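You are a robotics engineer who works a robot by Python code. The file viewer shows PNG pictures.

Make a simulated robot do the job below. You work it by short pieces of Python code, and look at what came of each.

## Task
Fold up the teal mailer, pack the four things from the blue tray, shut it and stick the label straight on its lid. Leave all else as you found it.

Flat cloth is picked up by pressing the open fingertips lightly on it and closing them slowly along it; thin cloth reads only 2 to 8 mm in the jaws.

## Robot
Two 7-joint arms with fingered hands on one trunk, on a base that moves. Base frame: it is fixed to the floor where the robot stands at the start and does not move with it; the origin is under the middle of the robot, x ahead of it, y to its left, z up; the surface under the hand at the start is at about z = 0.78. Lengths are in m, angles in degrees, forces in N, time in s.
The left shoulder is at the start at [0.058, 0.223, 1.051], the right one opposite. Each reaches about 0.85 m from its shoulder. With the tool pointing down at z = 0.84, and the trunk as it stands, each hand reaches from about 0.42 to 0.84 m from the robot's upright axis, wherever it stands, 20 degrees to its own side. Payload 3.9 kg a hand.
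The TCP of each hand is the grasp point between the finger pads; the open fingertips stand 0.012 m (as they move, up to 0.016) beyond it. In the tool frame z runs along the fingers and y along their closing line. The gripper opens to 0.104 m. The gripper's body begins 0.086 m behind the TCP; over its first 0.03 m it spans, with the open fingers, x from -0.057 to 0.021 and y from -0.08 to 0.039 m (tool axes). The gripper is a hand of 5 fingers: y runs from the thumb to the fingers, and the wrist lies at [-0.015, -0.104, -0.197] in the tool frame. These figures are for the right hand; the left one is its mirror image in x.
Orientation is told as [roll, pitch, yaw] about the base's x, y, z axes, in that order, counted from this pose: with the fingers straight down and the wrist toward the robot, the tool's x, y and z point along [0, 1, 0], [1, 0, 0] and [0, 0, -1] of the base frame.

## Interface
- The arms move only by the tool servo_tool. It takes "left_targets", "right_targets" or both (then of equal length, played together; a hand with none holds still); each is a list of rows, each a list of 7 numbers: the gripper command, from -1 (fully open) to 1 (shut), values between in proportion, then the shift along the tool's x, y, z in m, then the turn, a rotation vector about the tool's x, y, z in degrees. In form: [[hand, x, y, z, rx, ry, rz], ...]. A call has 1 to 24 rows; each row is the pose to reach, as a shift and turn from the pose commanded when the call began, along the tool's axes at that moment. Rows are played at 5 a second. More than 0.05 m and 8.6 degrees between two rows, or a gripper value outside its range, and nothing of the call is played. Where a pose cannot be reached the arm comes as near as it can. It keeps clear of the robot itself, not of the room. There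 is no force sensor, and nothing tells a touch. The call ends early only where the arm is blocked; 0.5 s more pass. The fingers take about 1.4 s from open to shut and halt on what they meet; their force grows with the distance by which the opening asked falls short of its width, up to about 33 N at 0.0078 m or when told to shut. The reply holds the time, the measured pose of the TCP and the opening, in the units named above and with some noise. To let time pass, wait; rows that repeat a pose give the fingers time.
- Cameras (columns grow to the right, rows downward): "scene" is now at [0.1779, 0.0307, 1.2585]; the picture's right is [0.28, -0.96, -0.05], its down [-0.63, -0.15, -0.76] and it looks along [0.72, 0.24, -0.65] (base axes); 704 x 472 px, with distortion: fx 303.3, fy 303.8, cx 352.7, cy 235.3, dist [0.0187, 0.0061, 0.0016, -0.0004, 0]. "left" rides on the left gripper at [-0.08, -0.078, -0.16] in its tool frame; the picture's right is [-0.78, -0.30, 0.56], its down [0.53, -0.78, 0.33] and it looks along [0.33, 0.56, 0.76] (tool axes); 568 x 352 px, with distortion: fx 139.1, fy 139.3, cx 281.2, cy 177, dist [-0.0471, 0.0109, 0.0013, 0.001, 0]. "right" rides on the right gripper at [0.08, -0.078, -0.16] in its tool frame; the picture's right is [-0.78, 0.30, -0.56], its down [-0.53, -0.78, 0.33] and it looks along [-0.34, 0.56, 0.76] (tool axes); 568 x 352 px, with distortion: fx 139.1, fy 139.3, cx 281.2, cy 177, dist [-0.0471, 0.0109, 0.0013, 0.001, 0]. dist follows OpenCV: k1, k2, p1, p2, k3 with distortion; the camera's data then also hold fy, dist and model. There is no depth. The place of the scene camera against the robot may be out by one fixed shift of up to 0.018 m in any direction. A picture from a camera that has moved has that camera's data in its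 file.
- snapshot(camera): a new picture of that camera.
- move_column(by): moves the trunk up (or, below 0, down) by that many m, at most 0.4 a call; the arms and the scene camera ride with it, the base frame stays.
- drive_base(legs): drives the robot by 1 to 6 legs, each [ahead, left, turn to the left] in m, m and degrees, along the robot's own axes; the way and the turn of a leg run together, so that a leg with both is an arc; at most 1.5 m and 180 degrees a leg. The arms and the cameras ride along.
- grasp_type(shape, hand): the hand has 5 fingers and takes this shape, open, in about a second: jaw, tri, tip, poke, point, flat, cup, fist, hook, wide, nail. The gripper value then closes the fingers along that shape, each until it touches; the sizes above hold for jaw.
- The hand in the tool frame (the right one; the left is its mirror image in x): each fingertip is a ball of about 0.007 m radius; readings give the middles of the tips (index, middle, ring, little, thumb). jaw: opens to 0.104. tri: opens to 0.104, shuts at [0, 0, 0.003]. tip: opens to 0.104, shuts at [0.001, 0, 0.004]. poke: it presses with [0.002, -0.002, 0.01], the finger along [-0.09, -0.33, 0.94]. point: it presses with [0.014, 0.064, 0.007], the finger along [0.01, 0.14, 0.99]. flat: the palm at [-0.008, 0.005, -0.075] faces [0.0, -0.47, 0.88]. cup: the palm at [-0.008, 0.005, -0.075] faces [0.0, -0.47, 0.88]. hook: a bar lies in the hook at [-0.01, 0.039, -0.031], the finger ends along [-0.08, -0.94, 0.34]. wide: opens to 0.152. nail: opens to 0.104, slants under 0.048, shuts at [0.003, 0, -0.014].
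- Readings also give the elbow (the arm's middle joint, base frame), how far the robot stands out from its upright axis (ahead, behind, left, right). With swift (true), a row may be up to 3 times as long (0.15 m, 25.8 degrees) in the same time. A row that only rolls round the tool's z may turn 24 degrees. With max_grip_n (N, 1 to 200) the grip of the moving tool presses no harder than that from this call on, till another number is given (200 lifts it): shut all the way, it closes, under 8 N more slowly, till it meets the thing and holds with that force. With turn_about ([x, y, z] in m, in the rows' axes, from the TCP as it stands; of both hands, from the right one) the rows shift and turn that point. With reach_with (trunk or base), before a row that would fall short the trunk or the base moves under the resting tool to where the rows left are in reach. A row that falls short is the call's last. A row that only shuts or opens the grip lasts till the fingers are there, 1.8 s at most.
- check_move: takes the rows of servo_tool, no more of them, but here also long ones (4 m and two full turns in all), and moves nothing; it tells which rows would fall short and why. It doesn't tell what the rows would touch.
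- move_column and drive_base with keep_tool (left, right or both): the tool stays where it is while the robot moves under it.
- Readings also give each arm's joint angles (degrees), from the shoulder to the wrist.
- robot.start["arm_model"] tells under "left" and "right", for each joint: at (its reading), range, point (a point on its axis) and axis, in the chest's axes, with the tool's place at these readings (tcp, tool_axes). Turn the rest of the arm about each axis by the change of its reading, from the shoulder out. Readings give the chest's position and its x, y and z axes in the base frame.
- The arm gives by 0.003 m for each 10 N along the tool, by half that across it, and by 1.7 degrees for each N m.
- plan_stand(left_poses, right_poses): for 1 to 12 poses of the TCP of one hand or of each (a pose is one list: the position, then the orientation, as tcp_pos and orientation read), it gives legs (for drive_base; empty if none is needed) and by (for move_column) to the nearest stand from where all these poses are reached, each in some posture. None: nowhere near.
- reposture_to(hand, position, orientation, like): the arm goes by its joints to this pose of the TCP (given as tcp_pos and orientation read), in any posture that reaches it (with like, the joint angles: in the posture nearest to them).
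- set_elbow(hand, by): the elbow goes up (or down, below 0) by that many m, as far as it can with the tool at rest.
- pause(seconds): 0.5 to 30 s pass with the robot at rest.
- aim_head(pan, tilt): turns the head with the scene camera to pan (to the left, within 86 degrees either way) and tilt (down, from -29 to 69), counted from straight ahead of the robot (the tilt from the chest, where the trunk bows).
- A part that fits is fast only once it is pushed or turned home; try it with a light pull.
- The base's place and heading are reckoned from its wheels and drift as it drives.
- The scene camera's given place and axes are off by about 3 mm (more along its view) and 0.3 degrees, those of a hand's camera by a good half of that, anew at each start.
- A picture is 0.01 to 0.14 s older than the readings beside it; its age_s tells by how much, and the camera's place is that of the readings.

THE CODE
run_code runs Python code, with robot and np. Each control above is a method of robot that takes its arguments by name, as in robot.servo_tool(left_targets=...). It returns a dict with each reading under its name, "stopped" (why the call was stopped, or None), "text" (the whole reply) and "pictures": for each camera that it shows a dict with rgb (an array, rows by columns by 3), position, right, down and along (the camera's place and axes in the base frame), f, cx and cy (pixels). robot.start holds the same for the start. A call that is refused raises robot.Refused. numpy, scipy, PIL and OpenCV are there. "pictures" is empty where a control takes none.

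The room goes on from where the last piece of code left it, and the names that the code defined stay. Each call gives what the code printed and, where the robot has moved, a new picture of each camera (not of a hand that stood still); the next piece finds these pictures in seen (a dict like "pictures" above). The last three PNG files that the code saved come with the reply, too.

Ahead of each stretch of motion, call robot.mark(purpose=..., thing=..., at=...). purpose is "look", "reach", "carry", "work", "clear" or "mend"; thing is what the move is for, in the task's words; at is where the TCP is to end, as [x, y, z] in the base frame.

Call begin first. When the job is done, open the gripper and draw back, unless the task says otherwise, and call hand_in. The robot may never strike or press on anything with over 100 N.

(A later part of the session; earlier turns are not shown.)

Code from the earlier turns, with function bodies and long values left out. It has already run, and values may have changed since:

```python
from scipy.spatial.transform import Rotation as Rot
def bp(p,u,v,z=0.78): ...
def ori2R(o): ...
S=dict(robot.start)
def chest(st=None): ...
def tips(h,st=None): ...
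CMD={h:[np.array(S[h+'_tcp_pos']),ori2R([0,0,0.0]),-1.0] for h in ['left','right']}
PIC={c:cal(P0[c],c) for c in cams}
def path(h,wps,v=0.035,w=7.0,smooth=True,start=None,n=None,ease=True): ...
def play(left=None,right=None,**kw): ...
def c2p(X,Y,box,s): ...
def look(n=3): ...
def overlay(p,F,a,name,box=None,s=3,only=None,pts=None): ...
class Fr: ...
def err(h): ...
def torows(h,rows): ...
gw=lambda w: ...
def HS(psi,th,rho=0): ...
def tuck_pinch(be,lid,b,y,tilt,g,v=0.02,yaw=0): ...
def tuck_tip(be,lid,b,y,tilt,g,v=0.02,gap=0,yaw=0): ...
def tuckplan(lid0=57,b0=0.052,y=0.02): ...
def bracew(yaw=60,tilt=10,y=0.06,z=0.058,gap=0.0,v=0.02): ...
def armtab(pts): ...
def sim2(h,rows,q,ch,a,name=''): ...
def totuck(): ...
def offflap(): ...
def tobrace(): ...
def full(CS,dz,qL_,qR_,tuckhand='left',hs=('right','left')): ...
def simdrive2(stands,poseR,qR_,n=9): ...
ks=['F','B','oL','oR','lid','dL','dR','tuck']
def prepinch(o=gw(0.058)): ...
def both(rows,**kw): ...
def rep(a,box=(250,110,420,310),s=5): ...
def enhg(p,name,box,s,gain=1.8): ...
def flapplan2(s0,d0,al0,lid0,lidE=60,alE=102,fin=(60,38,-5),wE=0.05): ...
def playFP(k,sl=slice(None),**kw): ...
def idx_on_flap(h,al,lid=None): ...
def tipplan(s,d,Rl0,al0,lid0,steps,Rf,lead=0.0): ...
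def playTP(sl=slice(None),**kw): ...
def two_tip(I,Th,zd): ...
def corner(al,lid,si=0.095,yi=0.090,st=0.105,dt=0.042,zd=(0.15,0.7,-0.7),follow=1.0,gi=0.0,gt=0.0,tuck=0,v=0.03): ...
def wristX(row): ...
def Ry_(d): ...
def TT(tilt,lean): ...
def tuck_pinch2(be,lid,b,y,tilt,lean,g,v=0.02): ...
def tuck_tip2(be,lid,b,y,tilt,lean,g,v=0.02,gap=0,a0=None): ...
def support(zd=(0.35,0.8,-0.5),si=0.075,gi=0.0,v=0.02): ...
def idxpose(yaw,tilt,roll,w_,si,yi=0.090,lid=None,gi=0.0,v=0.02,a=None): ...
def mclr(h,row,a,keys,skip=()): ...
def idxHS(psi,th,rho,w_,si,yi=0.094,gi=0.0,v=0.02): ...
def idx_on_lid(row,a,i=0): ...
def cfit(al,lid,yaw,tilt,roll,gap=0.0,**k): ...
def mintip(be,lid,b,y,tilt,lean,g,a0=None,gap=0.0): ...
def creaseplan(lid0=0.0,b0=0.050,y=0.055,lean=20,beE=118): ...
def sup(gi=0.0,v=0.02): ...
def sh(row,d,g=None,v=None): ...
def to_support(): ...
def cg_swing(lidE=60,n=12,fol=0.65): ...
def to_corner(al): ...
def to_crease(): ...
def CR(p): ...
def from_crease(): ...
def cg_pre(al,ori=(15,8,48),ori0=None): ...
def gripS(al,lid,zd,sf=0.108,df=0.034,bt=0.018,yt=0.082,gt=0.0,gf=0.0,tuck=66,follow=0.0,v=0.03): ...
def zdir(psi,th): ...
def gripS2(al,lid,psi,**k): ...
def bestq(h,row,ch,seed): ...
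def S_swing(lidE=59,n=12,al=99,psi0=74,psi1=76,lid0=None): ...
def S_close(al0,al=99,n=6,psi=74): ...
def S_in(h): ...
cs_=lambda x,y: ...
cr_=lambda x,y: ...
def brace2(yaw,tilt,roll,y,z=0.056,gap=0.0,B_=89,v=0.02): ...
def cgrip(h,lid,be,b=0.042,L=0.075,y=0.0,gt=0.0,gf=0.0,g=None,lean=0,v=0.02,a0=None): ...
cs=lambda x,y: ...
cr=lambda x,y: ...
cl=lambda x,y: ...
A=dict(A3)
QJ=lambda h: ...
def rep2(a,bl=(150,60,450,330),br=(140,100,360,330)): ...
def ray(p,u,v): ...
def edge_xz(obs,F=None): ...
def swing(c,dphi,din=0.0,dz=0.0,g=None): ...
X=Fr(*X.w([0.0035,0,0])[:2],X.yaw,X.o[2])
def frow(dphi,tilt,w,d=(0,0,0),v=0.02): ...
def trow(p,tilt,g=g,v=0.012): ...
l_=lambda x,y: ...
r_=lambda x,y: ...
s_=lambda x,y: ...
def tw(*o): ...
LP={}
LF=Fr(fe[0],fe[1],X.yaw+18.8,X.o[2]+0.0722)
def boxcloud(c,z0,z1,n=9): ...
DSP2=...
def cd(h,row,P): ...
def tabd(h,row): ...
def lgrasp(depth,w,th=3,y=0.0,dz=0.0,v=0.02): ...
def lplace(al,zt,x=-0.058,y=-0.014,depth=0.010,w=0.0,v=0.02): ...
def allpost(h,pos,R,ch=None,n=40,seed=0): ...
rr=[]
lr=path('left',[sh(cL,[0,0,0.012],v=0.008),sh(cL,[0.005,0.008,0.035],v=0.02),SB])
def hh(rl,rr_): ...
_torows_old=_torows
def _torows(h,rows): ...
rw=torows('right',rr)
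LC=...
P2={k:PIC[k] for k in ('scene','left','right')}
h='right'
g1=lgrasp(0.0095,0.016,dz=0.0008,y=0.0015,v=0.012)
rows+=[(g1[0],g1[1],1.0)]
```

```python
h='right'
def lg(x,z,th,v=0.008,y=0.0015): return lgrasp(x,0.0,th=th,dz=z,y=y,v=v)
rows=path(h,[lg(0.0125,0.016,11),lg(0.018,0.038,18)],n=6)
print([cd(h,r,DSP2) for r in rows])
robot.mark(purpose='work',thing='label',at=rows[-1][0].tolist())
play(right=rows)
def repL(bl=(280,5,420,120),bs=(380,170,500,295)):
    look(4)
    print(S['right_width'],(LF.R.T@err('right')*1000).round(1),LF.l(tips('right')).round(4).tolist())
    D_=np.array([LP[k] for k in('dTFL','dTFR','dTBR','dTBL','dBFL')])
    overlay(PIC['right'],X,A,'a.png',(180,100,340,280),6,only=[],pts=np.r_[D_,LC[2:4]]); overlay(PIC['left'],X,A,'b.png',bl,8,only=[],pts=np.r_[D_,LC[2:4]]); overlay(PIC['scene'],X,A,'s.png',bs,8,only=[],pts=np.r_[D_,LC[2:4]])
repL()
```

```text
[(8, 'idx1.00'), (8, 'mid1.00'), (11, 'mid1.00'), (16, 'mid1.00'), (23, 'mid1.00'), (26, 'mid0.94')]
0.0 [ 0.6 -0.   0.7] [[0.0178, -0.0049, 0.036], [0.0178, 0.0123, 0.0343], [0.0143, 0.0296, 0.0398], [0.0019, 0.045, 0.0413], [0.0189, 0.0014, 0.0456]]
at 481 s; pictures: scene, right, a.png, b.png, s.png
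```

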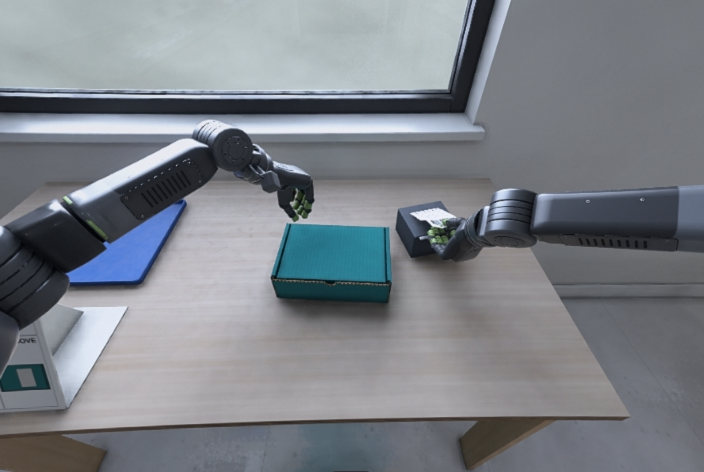

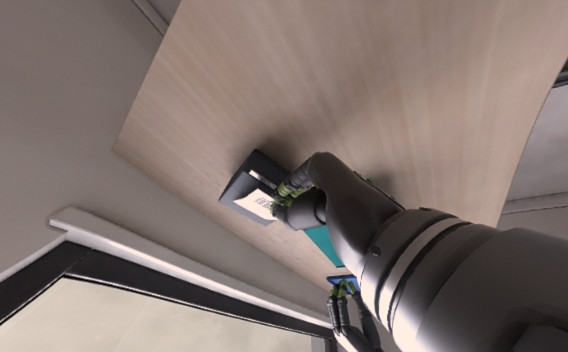

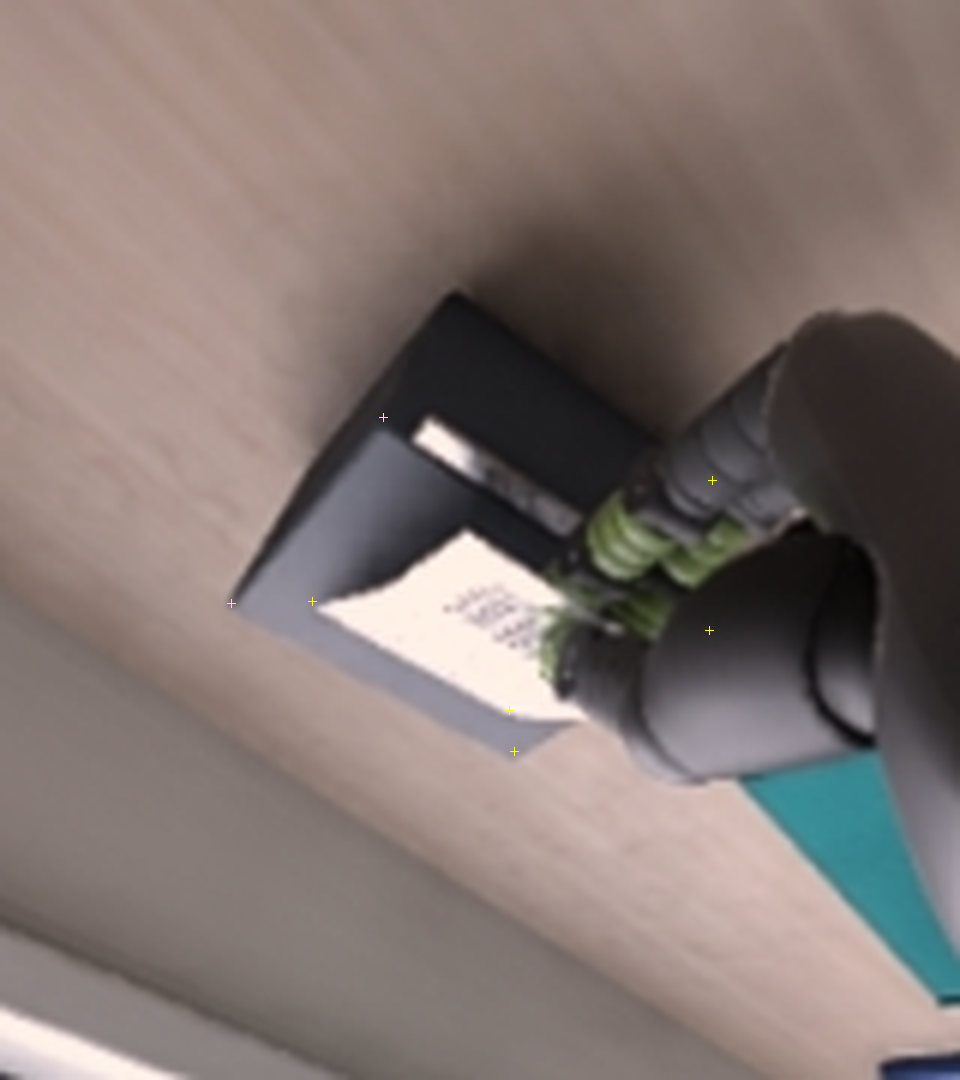

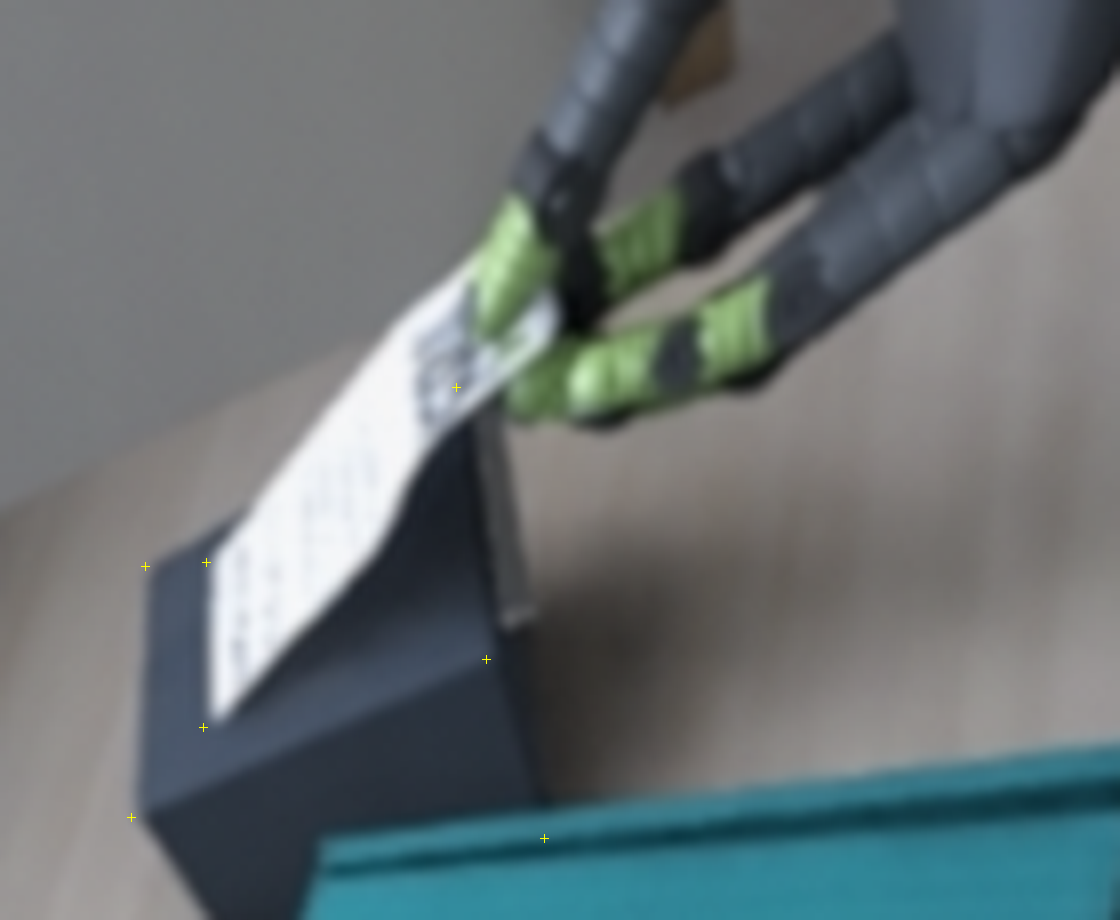

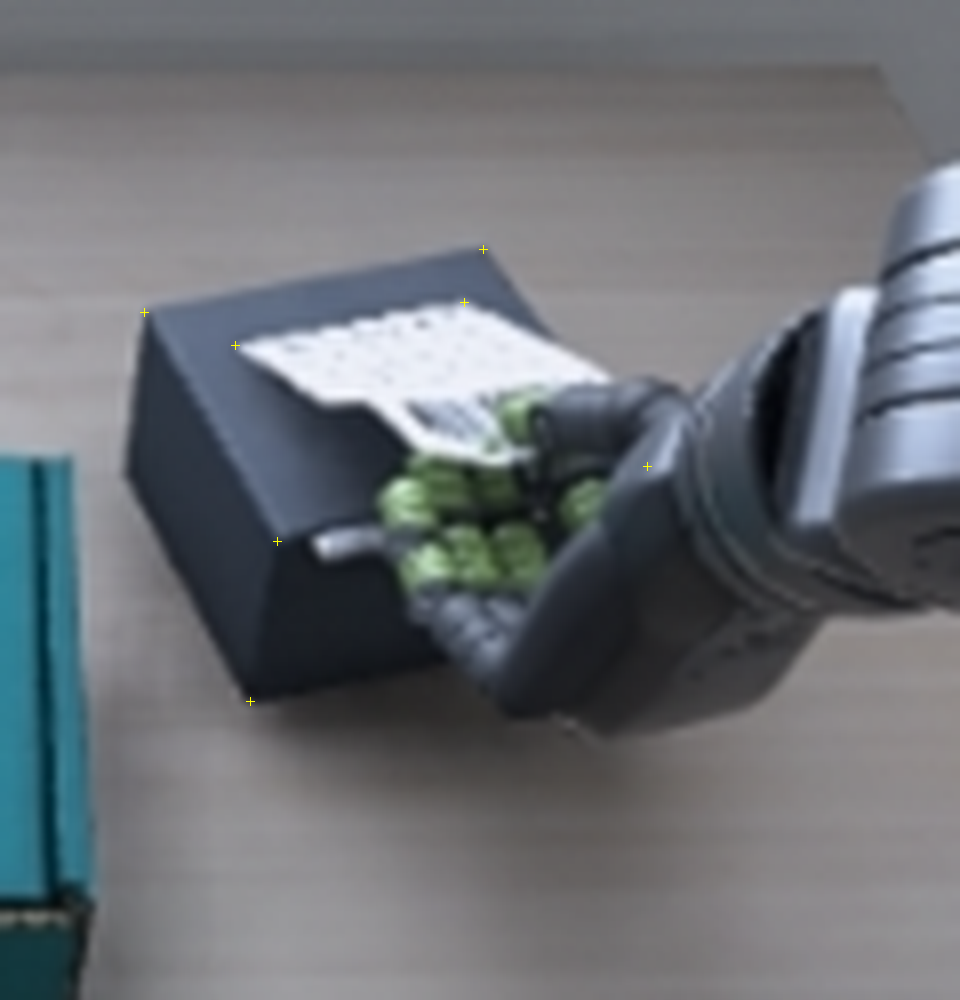

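```python
rows=path('right',[lg(0.024,0.056,19,v=0.009),lg(0.020,0.078,14,v=0.012,y=0.008)],n=5)
robot.mark(purpose='carry',thing='label',at=X.w([-0.048,-0.014,0.10]).tolist())
play(right=rows)
repL(bl=(280,0,420,115),bs=(380,160,500,285))
```

```text
0.0 [ 0.8 -1.3 -1.6] [[0.0201, 0.0003, 0.0736], [0.0204, 0.0175, 0.0719], [0.0166, 0.0348, 0.0772], [0.0043, 0.0503, 0.0779], [0.0206, 0.0065, 0.0833]]
at 483 s; pictures: scene, right, a.png, b.png, s.png
```

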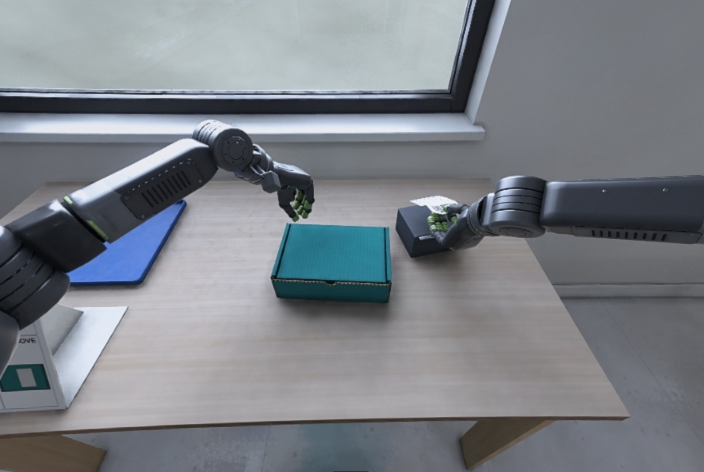

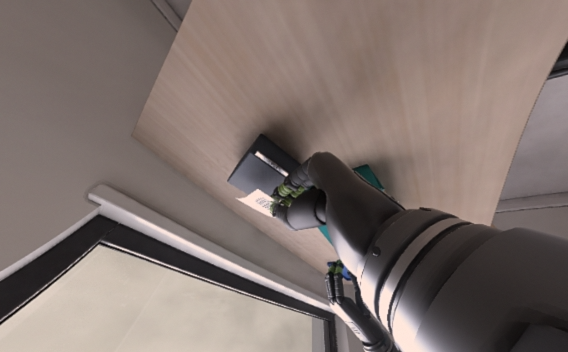

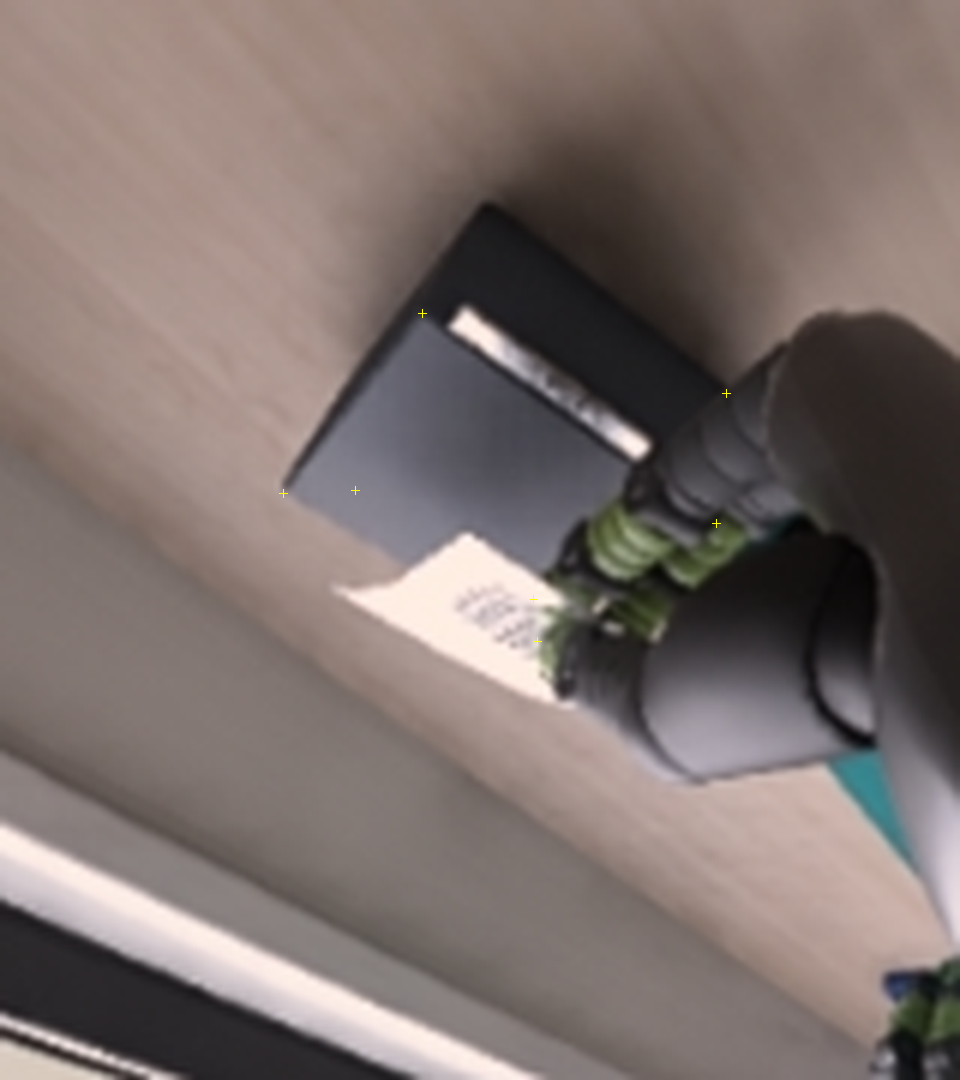

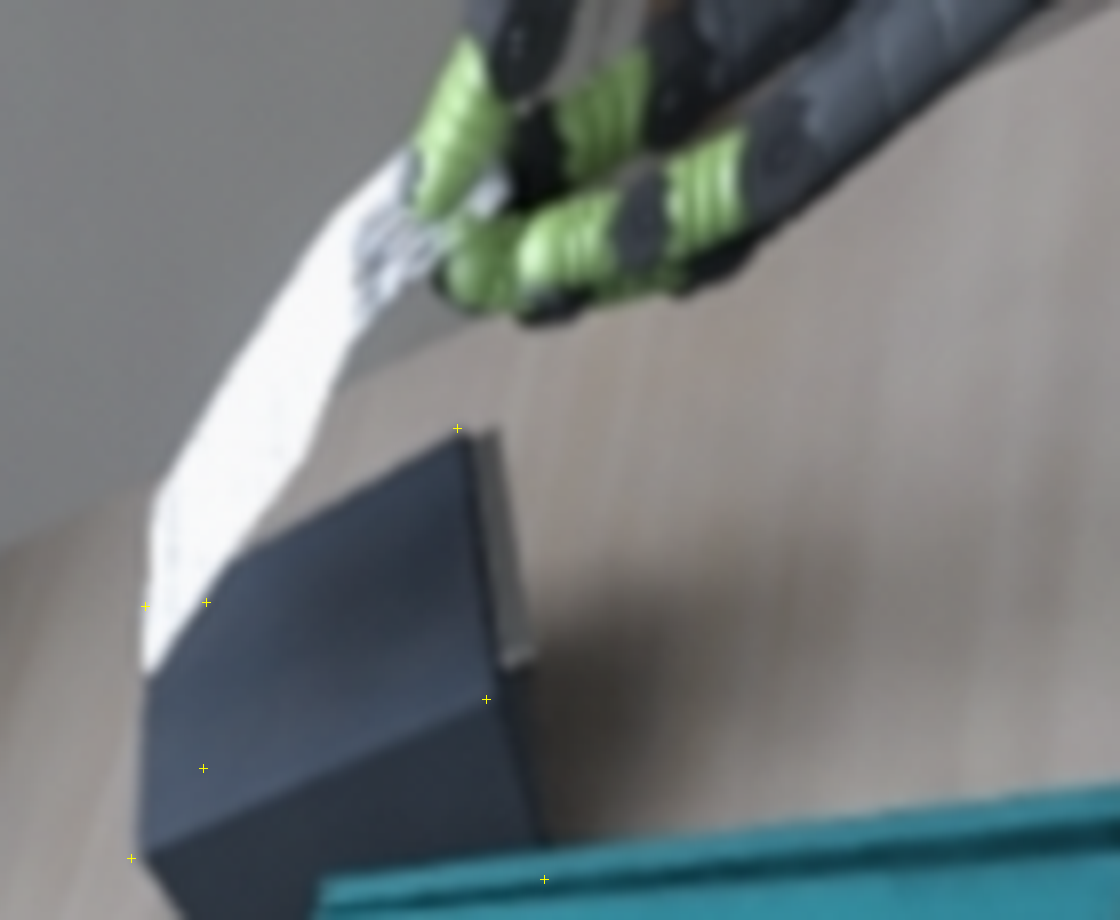

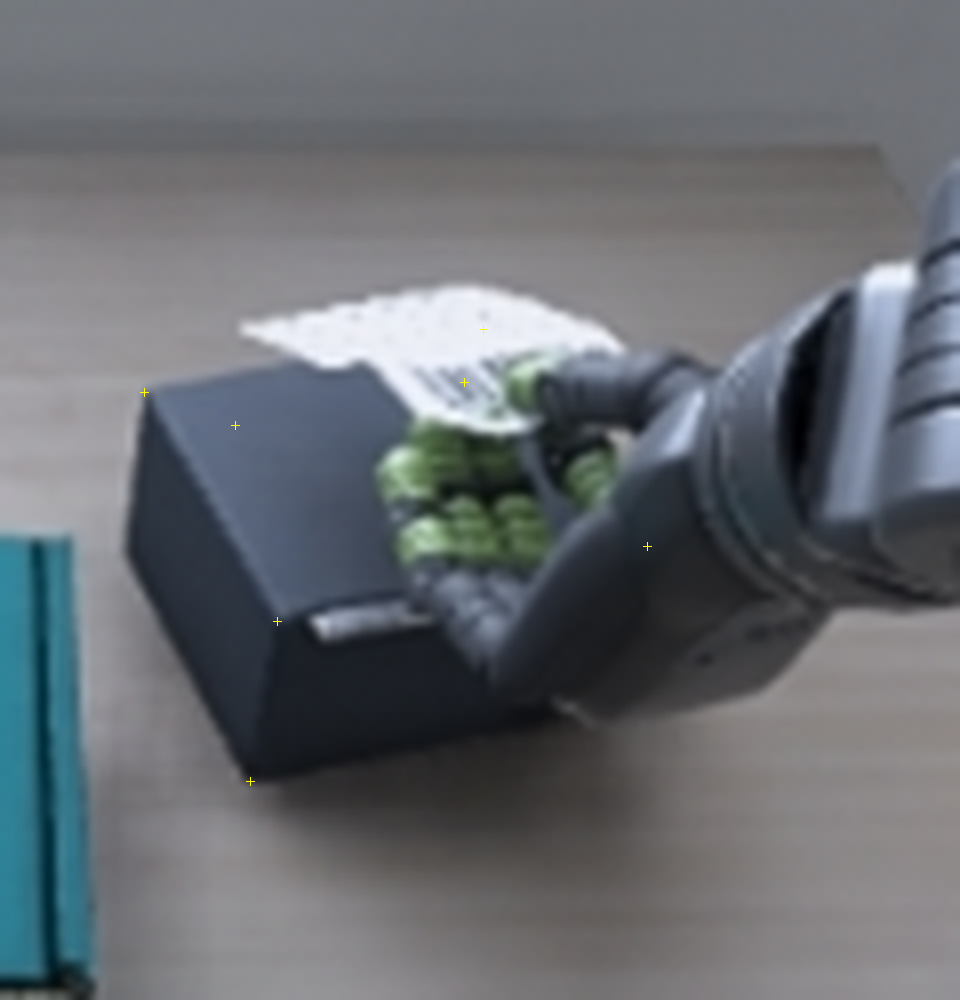

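```python
P3={k:PIC[k] for k in ('scene','left','right')}
l_=lambda x,y:(P3['left'],c2p(x,y,(280,0),8)); r_=lambda x,y:(P3['right'],c2p(x,y,(180,100),6)); s_=lambda x,y:(P3['scene'],c2p(x,y,(380,160),8))
for k,o in {'BL':(l_(148,676),s_(238,329)),'BR':(l_(153,497),r_(332,587),s_(468,285)),'kinkL':(l_(305,462),s_(322,370)),'kinkL2':(l_(352,345),s_(366,362))}.items():
    P,res=tw(*o); print(k,LF.l(P).round(4),res)
enhg(P2['left'],'b.png',(270,85,450,290),5); enhg(P2['scene'],'s.png',(262,215,402,310),8)
```

```text
BL [0.1156 0.0443 0.0386] [[-0.4, -0.2], [-0.1, 0.4]]
BR [ 0.1149 -0.0314  0.0405] [[-0.0, 0.3], [-0.1, 0.6], [0.4, 0.3]]
kinkL [0.06   0.0473 0.0679] [[-0.5, -0.4], [-0.1, 0.5]]
kinkL2 [0.0442 0.0442 0.0824] [[-0.6, -0.5], [-0.1, 0.6]]
at 483 s; pictures: b.png, s.png
```

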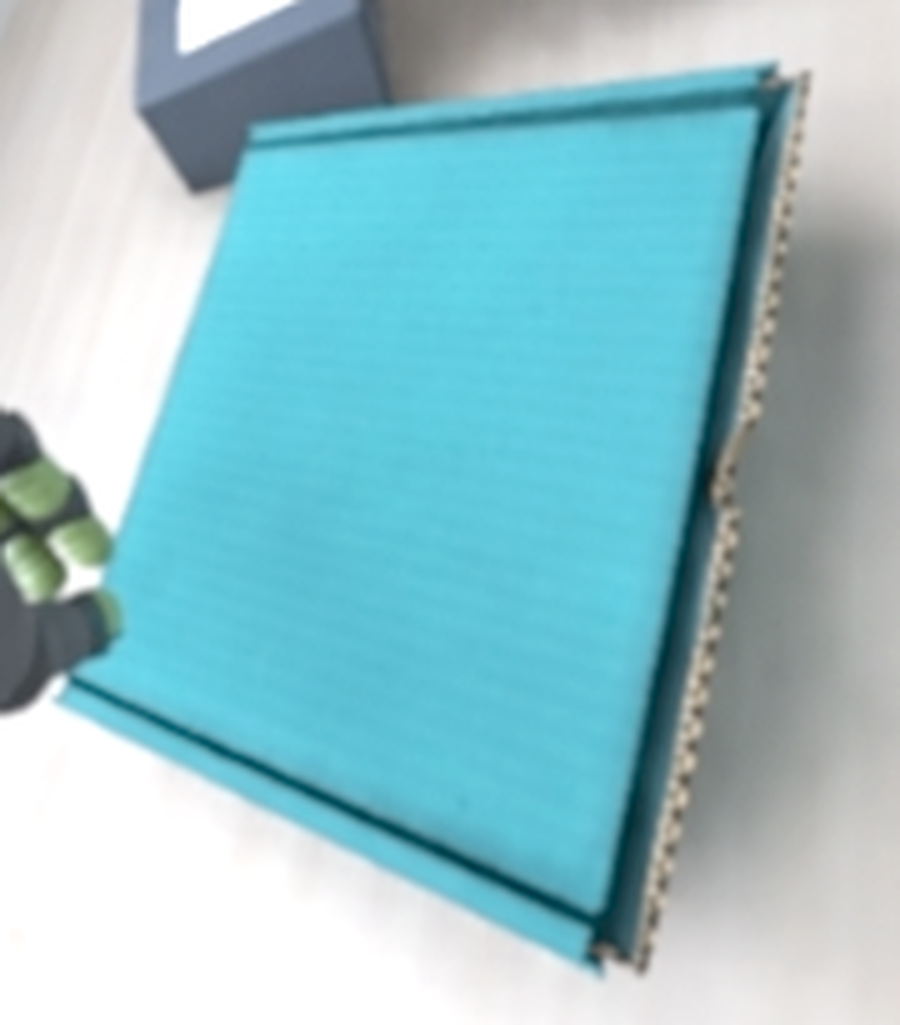

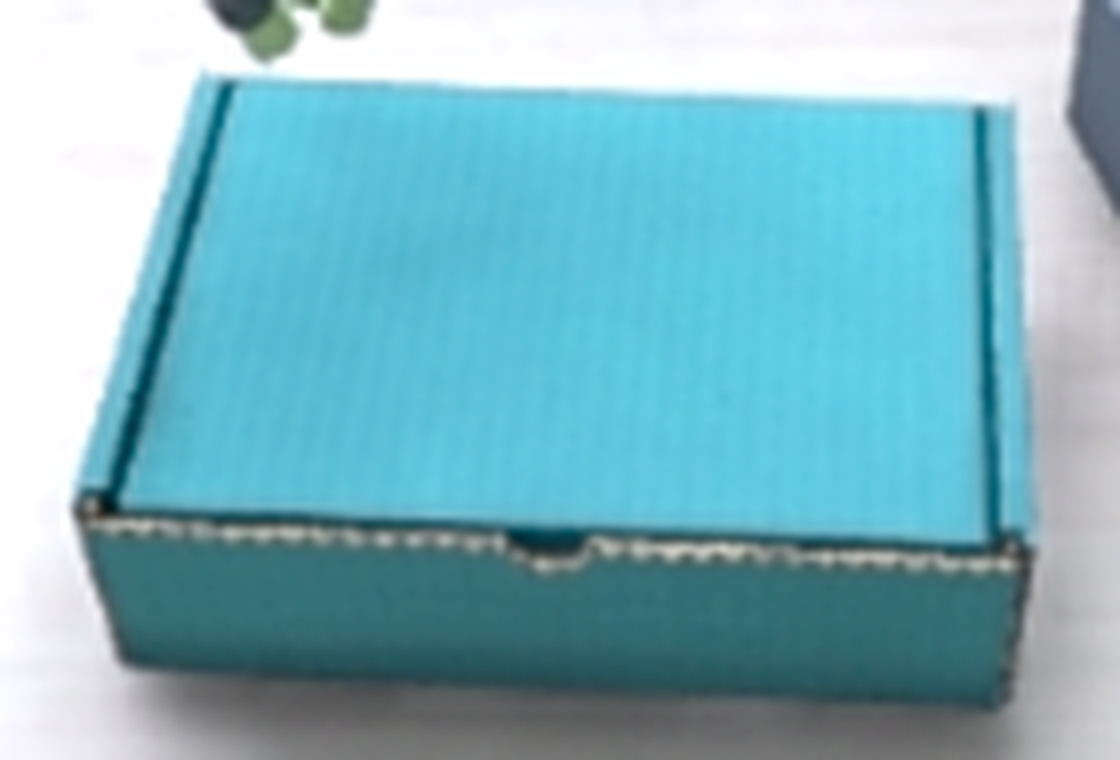

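```python
l_=lambda x,y:(P2['left'],c2p(x,y,(270,85),5)); s_=lambda x,y:(P2['scene'],c2p(x,y,(262,215),8))
BP={}
for k,o in {'lidFL':(l_(605,916),s_(118,508)),'lidFR':(l_(760,107),s_(990,544)),'lidBL':(l_(72,672),s_(238,78)),'lidBR':(l_(244,152),s_(973,104)),
 'wallFL':(l_(603,978),s_(74,512)),'wallFR':(l_(779,62),s_(1037,546)),'wallBL':(l_(53,698),s_(201,70)),'wallBR':(l_(251,124),s_(1016,101)),'frontL':(l_(643,972),s_(88,522)),'frontR':(l_(806,73),s_(1015,566))}.items():
    BP[k],res=tw(*o); print(k,X.l(BP[k]).round(4),res)
ang=lambda a,b:np.degrees(np.arctan2(*(X.R.T@(a-b))[[1,0]]))
print(ang(BP['lidFL'],BP['lidFR'])-90,ang(BP['lidBL'],BP['lidBR'])-90,ang(BP['wallFL'],BP['wallFR'])-90,ang(BP['wallBL'],BP['wallBR'])-90,ang(BP['lidBL'],BP['lidFL']),ang(BP['lidBR'],BP['lidFR']))
print('lid centre',X.l(np.mean([BP[k] for k in BP if k[:3]=='lid'],0)))
```

```text
lidFL [-0.0829  0.1082  0.0711] [[0.1, 0.3], [0.1, 0.0]]
lidFR [-0.0808 -0.112   0.0699] [[-0.3, -0.5], [-0.3, 0.3]]
lidBL [0.0691 0.1076 0.0782] [[0.0, 0.1], [0.1, -0.0]]
lidBR [ 0.0754 -0.1098  0.0742] [[0.0, 0.0], [0.0, -0.0]]
wallFL [-0.0847  0.1199  0.0709] [[0.0, -0.6], [-0.3, 0.0]]
wallFR [-0.083  -0.1236  0.0733] [[-0.2, -0.3], [-0.2, 0.2]]
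wallBL [0.0736 0.1192 0.0769] [[0.1, 0.5], [0.3, -0.1]]
wallBR [ 0.0755 -0.1223  0.076 ] [[0.0, -0.0], [0.0, 0.0]]
frontL [-0.0904  0.1142  0.0749] [[-0.0, -0.7], [-0.3, 0.0]]
frontR [-0.089  -0.1182  0.0734] [[-0.1, -0.1], [-0.1, 0.1]]
0.5313615152668234 1.644816911145142 0.4021171016859171 0.45512833339523695 -0.24404071295647803 0.7899154474764044
lid centre [-0.0048054  -0.00150427  0.07334728]
at 483 s; pictures: none, as the robot has not moved
```

```python
X=Fr(*X.w([-0.004,-0.0015,0])[:2],X.yaw+0.45,X.o[2]); A.update(B=91,lid=90.5,F=86)
h='right'
def lp(x,y,z,th,yaw=0.0,roll=0.0,w=0.0,v=0.025):
    R=X.R@HS(yaw,th,90+roll); return (X.w([x,y,z])-R@np.array([0,0,0.004]),R,gw(w),v)
rows=path(h,[lp(-0.005,-0.125,0.15,14,yaw=9,v=0.028),lp(-0.038,-0.03,0.138,14,yaw=1.5),lp(-0.039,-0.0125,0.127,14,yaw=0.5,v=0.012)])
q=sim2(h,rows,QJ(h),chest(),A,'carry'); print(min(hh(CMD['left'],r) for r in rows),[round(mclr(h,r,A,('lid','oR','F'))*1000) for r in rows])
cm=robot.check_move(right_targets=torows(h,rows))['text']; print(cm[:200])
if cm.startswith('every row'):
    robot.mark(purpose='carry',thing='label',at=rows[-1][0].tolist())
    play(right=rows)
    look(5)
    print(QJ(h).round(),(X.R.T@err('right')*1000).round(1),X.l(tips('right')).round(4).tolist())
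    TG=np.array([X.w([x,y,0.0735+x*0.03]) for x in(-0.057,0.057) for y in(-0.052,0.024)])
    overlay(PIC['right'],X,A,'a.png',(160,100,360,300),5,only=['lid'],pts=TG); overlay(PIC['left'],X,A,'b.png',(260,60,500,290),5,only=['lid'],pts=TG); overlay(PIC['scene'],X,A,'s.png',(250,170,420,320),6,only=['lid'],pts=TG)
```

```text
r carry          12 rows e0 margin 24 arm-card 42 arm-table 24 arm-lid 19 hand-card 38 hand-disp 6 dq 7 [  98    5 -112  100   51  -77  -71] elbow [ 0.1  -0.29  0.39]
(91, 'cam', 'wrist') [85, 70, 59, 54, 52, 50, 49, 45, 42, 37, 32, 30]
every row is in reach
right fingertips at the last pose, as now bent (base frame): [[0.718, 0.04, 0.906], [0.72, 0.058, 0.905], [0.719, 0.075, 0.91], [0.708, 0.092, 0.911], [0.719, 0.047, 0.916]]
[  97.    6. -111.  102.   50.  -78.  -71.] [-1.4 -1.5 -1.9] [[-0.041, -0.0204, 0.1224], [-0.0409, -0.0032, 0.1207], [-0.045, 0.014, 0.1259], [-0.0575, 0.0294, 0.1265], [-0.0407, -0.0142, 0.132]]
at 486 s; pictures: scene, right, a.png, b.png, s.png
```

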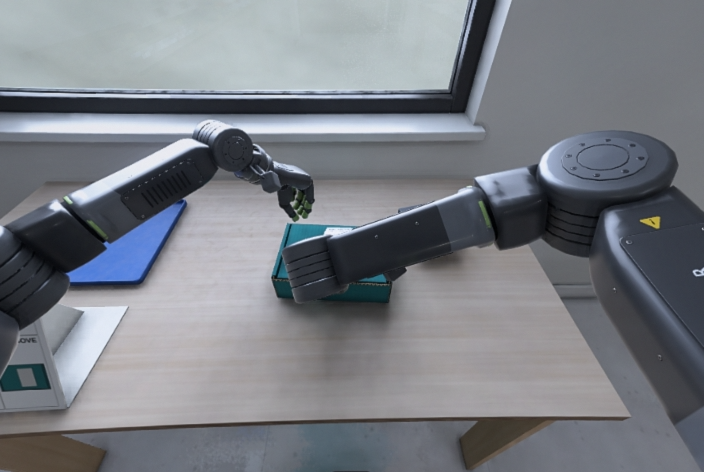

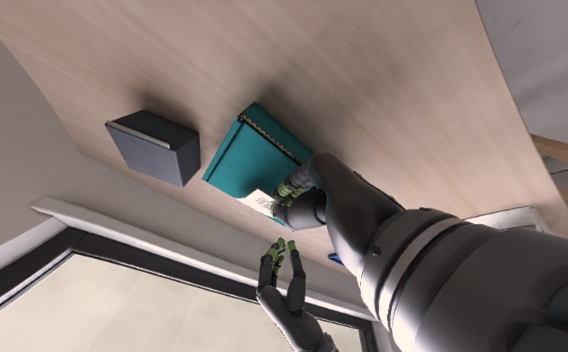

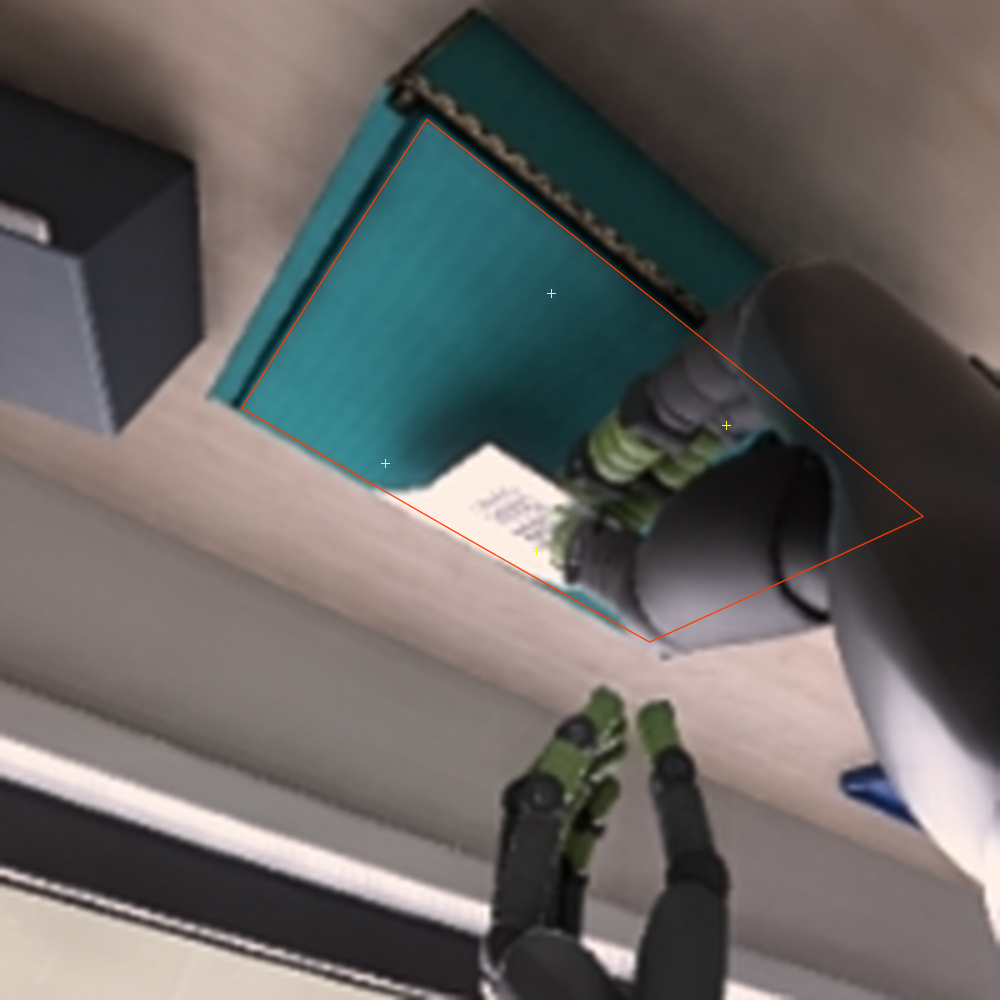

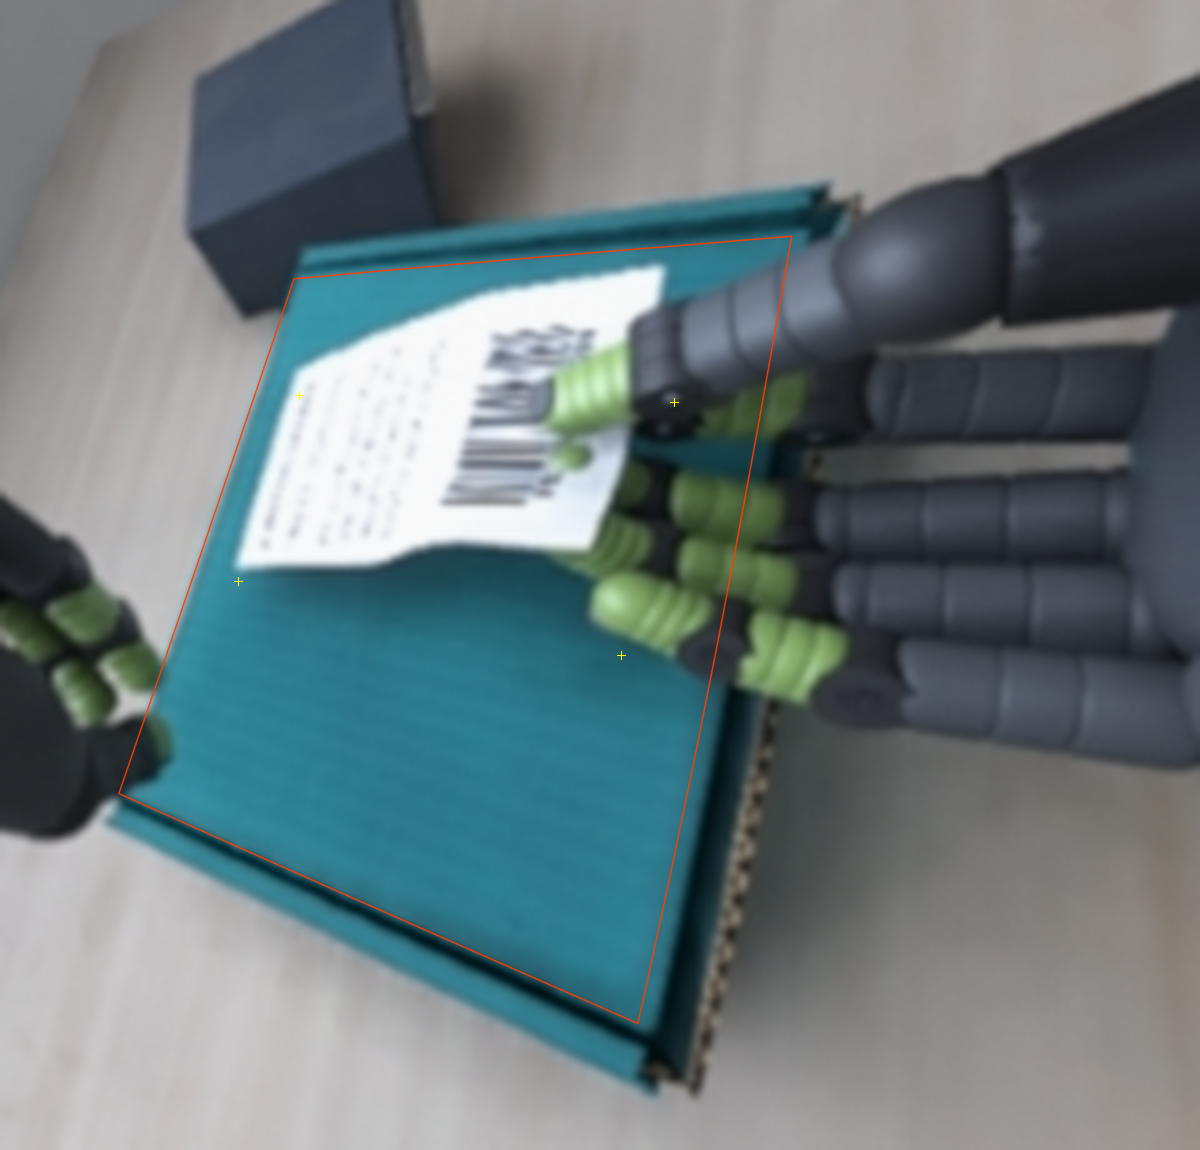

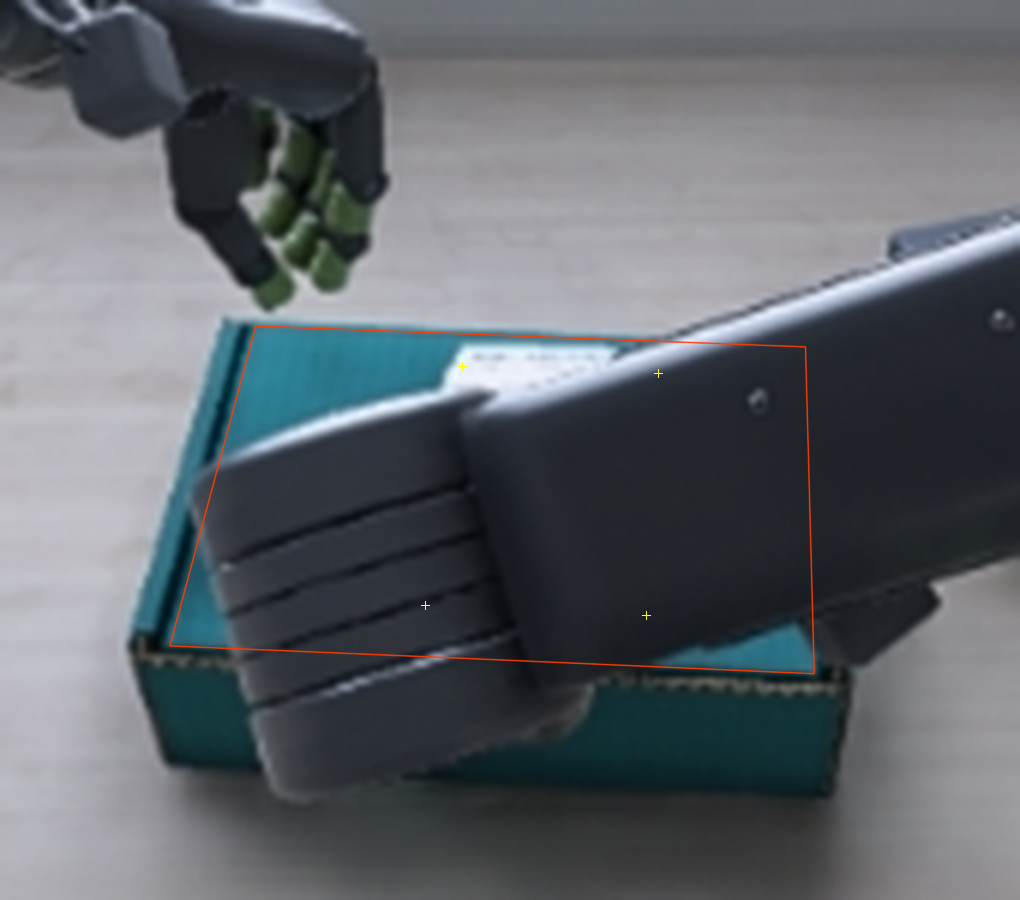

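```python
P4={k:PIC[k] for k in ('scene','left','right')}
l_=lambda x,y:(P4['left'],c2p(x,y,(260,60),5)); r_=lambda x,y:(P4['right'],c2p(x,y,(160,100),5)); s_=lambda x,y:(P4['scene'],c2p(x,y,(250,170),6))
Q={}
for k,o in {'BL':(l_(235,569),s_(459,346)),'BR':(l_(297,373),r_(375,489)),'FR':(l_(664,266),r_(489,444))}.items():
    Q[k],res=tw(*o); print(k,X.l(Q[k]).round(4),res)
print('far edge',np.linalg.norm(Q['BL']-Q['BR']),ang(Q['BL'],Q['BR'])-90,'right edge',ang(Q['BR'],Q['FR']))
for z in (0.084,0.087,0.09):
    a,b=[X.l(bp(P4['left'],*l_(*uv)[1],X.o[2]+z)) for uv in((235,569),(297,373))]; print(z,a.round(4),b.round(4),np.linalg.norm(a-b).round(4),np.degrees(np.arctan2(*(a-b)[[1,0]]))-90)
for k,uv,z in (('lidBL',(122,793),0.076),('lidBR',(298,276),0.076),('lidFL',(650,1028),0.0712),('lidFR',(812,226),0.0712)): print(k,X.l(bp(P4['left'],*l_(*uv)[1],X.o[2]+z)).round(4))
for z in (0.125,0.13,0.135): print('FL',z,X.l(bp(P4['left'],*l_(590,549)[1],X.o[2]+z)).round(4))
```

```text
BL [0.0513 0.024  0.0915] [[-0.1, -0.2], [-0.1, 0.1]]
BR [ 0.0527 -0.0519  0.0905] [[-0.1, -0.1], [0.1, -0.1]]
FR [-0.0516 -0.0514  0.1306] [[-0.2, -0.3], [0.3, -0.1]]
far edge 0.0759550134194354 1.041779359815422 right edge -0.30952947938329795
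0.084 [0.0553 0.0221 0.084 ] [ 0.0562 -0.056   0.084 ] 0.0781 0.6794245376890586
0.087 [0.0536 0.023  0.087 ] [ 0.0545 -0.054   0.087 ] 0.077 0.6794245376890871
0.09 [0.0518 0.0238 0.09  ] [ 0.0527 -0.052   0.09  ] 0.0759 0.6794245376891297
lidBL [0.0747 0.108  0.076 ]
lidBR [ 0.0745 -0.1075  0.076 ]
lidFL [-0.0781  0.1085  0.0712]
lidFR [-0.0798 -0.1099  0.0712]
FL 0.125 [-0.0492  0.0162  0.125 ]
FL 0.13 [-0.0497  0.0181  0.13  ]
FL 0.135 [-0.0501  0.0201  0.135 ]
at 486 s; pictures: none, as the robot has not moved
```

```python
h='right'
rows=path(h,[lp(-0.036,-0.0125,0.113,14.5,yaw=0.2,v=0.006),lp(-0.040,-0.0125,0.105,16,yaw=0.2,v=0.004),lp(-0.0425,-0.0125,0.099,19,yaw=0.2,v=0.004)],n=7)
print([round(mclr(h,r,A,('lid','oR','F'))*1000) for r in rows])
robot.mark(purpose='carry',thing='label',at=rows[-1][0].tolist())
play(right=rows)
def repP(bl=(270,80,450,250),s=6):
    look(5)
    for h in('left','right'): print(h,S[h+'_width'],(X.R.T@err(h)*1000).round(1),X.l(tips(h)).round(4).tolist())
    overlay(PIC['right'],X,A,'a.png',(190,120,330,260),7,only=['lid'],pts=TG); overlay(PIC['left'],X,A,'b.png',bl,s,only=['lid'],pts=TG)
TG=np.array([X.w([x,y,0.0737+x*0.03]) for x in(-0.059,0.055) for y in(-0.052,0.024)])
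repP()
```

```text
[27, 21, 16, 12, 9, 7, 5]
left 0.0037 [-0.4  1.1  0.2] [[0.0516, 0.0715, 0.1258], [0.0631, 0.0833, 0.1259], [0.0756, 0.0946, 0.1301], [0.088, 0.1047, 0.1419], [0.0424, 0.0896, 0.1271]]
right 0.0 [-0.5 -2.   0.6] [[-0.0437, -0.02, 0.0969], [-0.0434, -0.0053, 0.097], [-0.0472, 0.0136, 0.1009], [-0.0594, 0.0291, 0.1026], [-0.0413, -0.0148, 0.1077]]
at 488 s; pictures: scene, right, a.png, b.png
```

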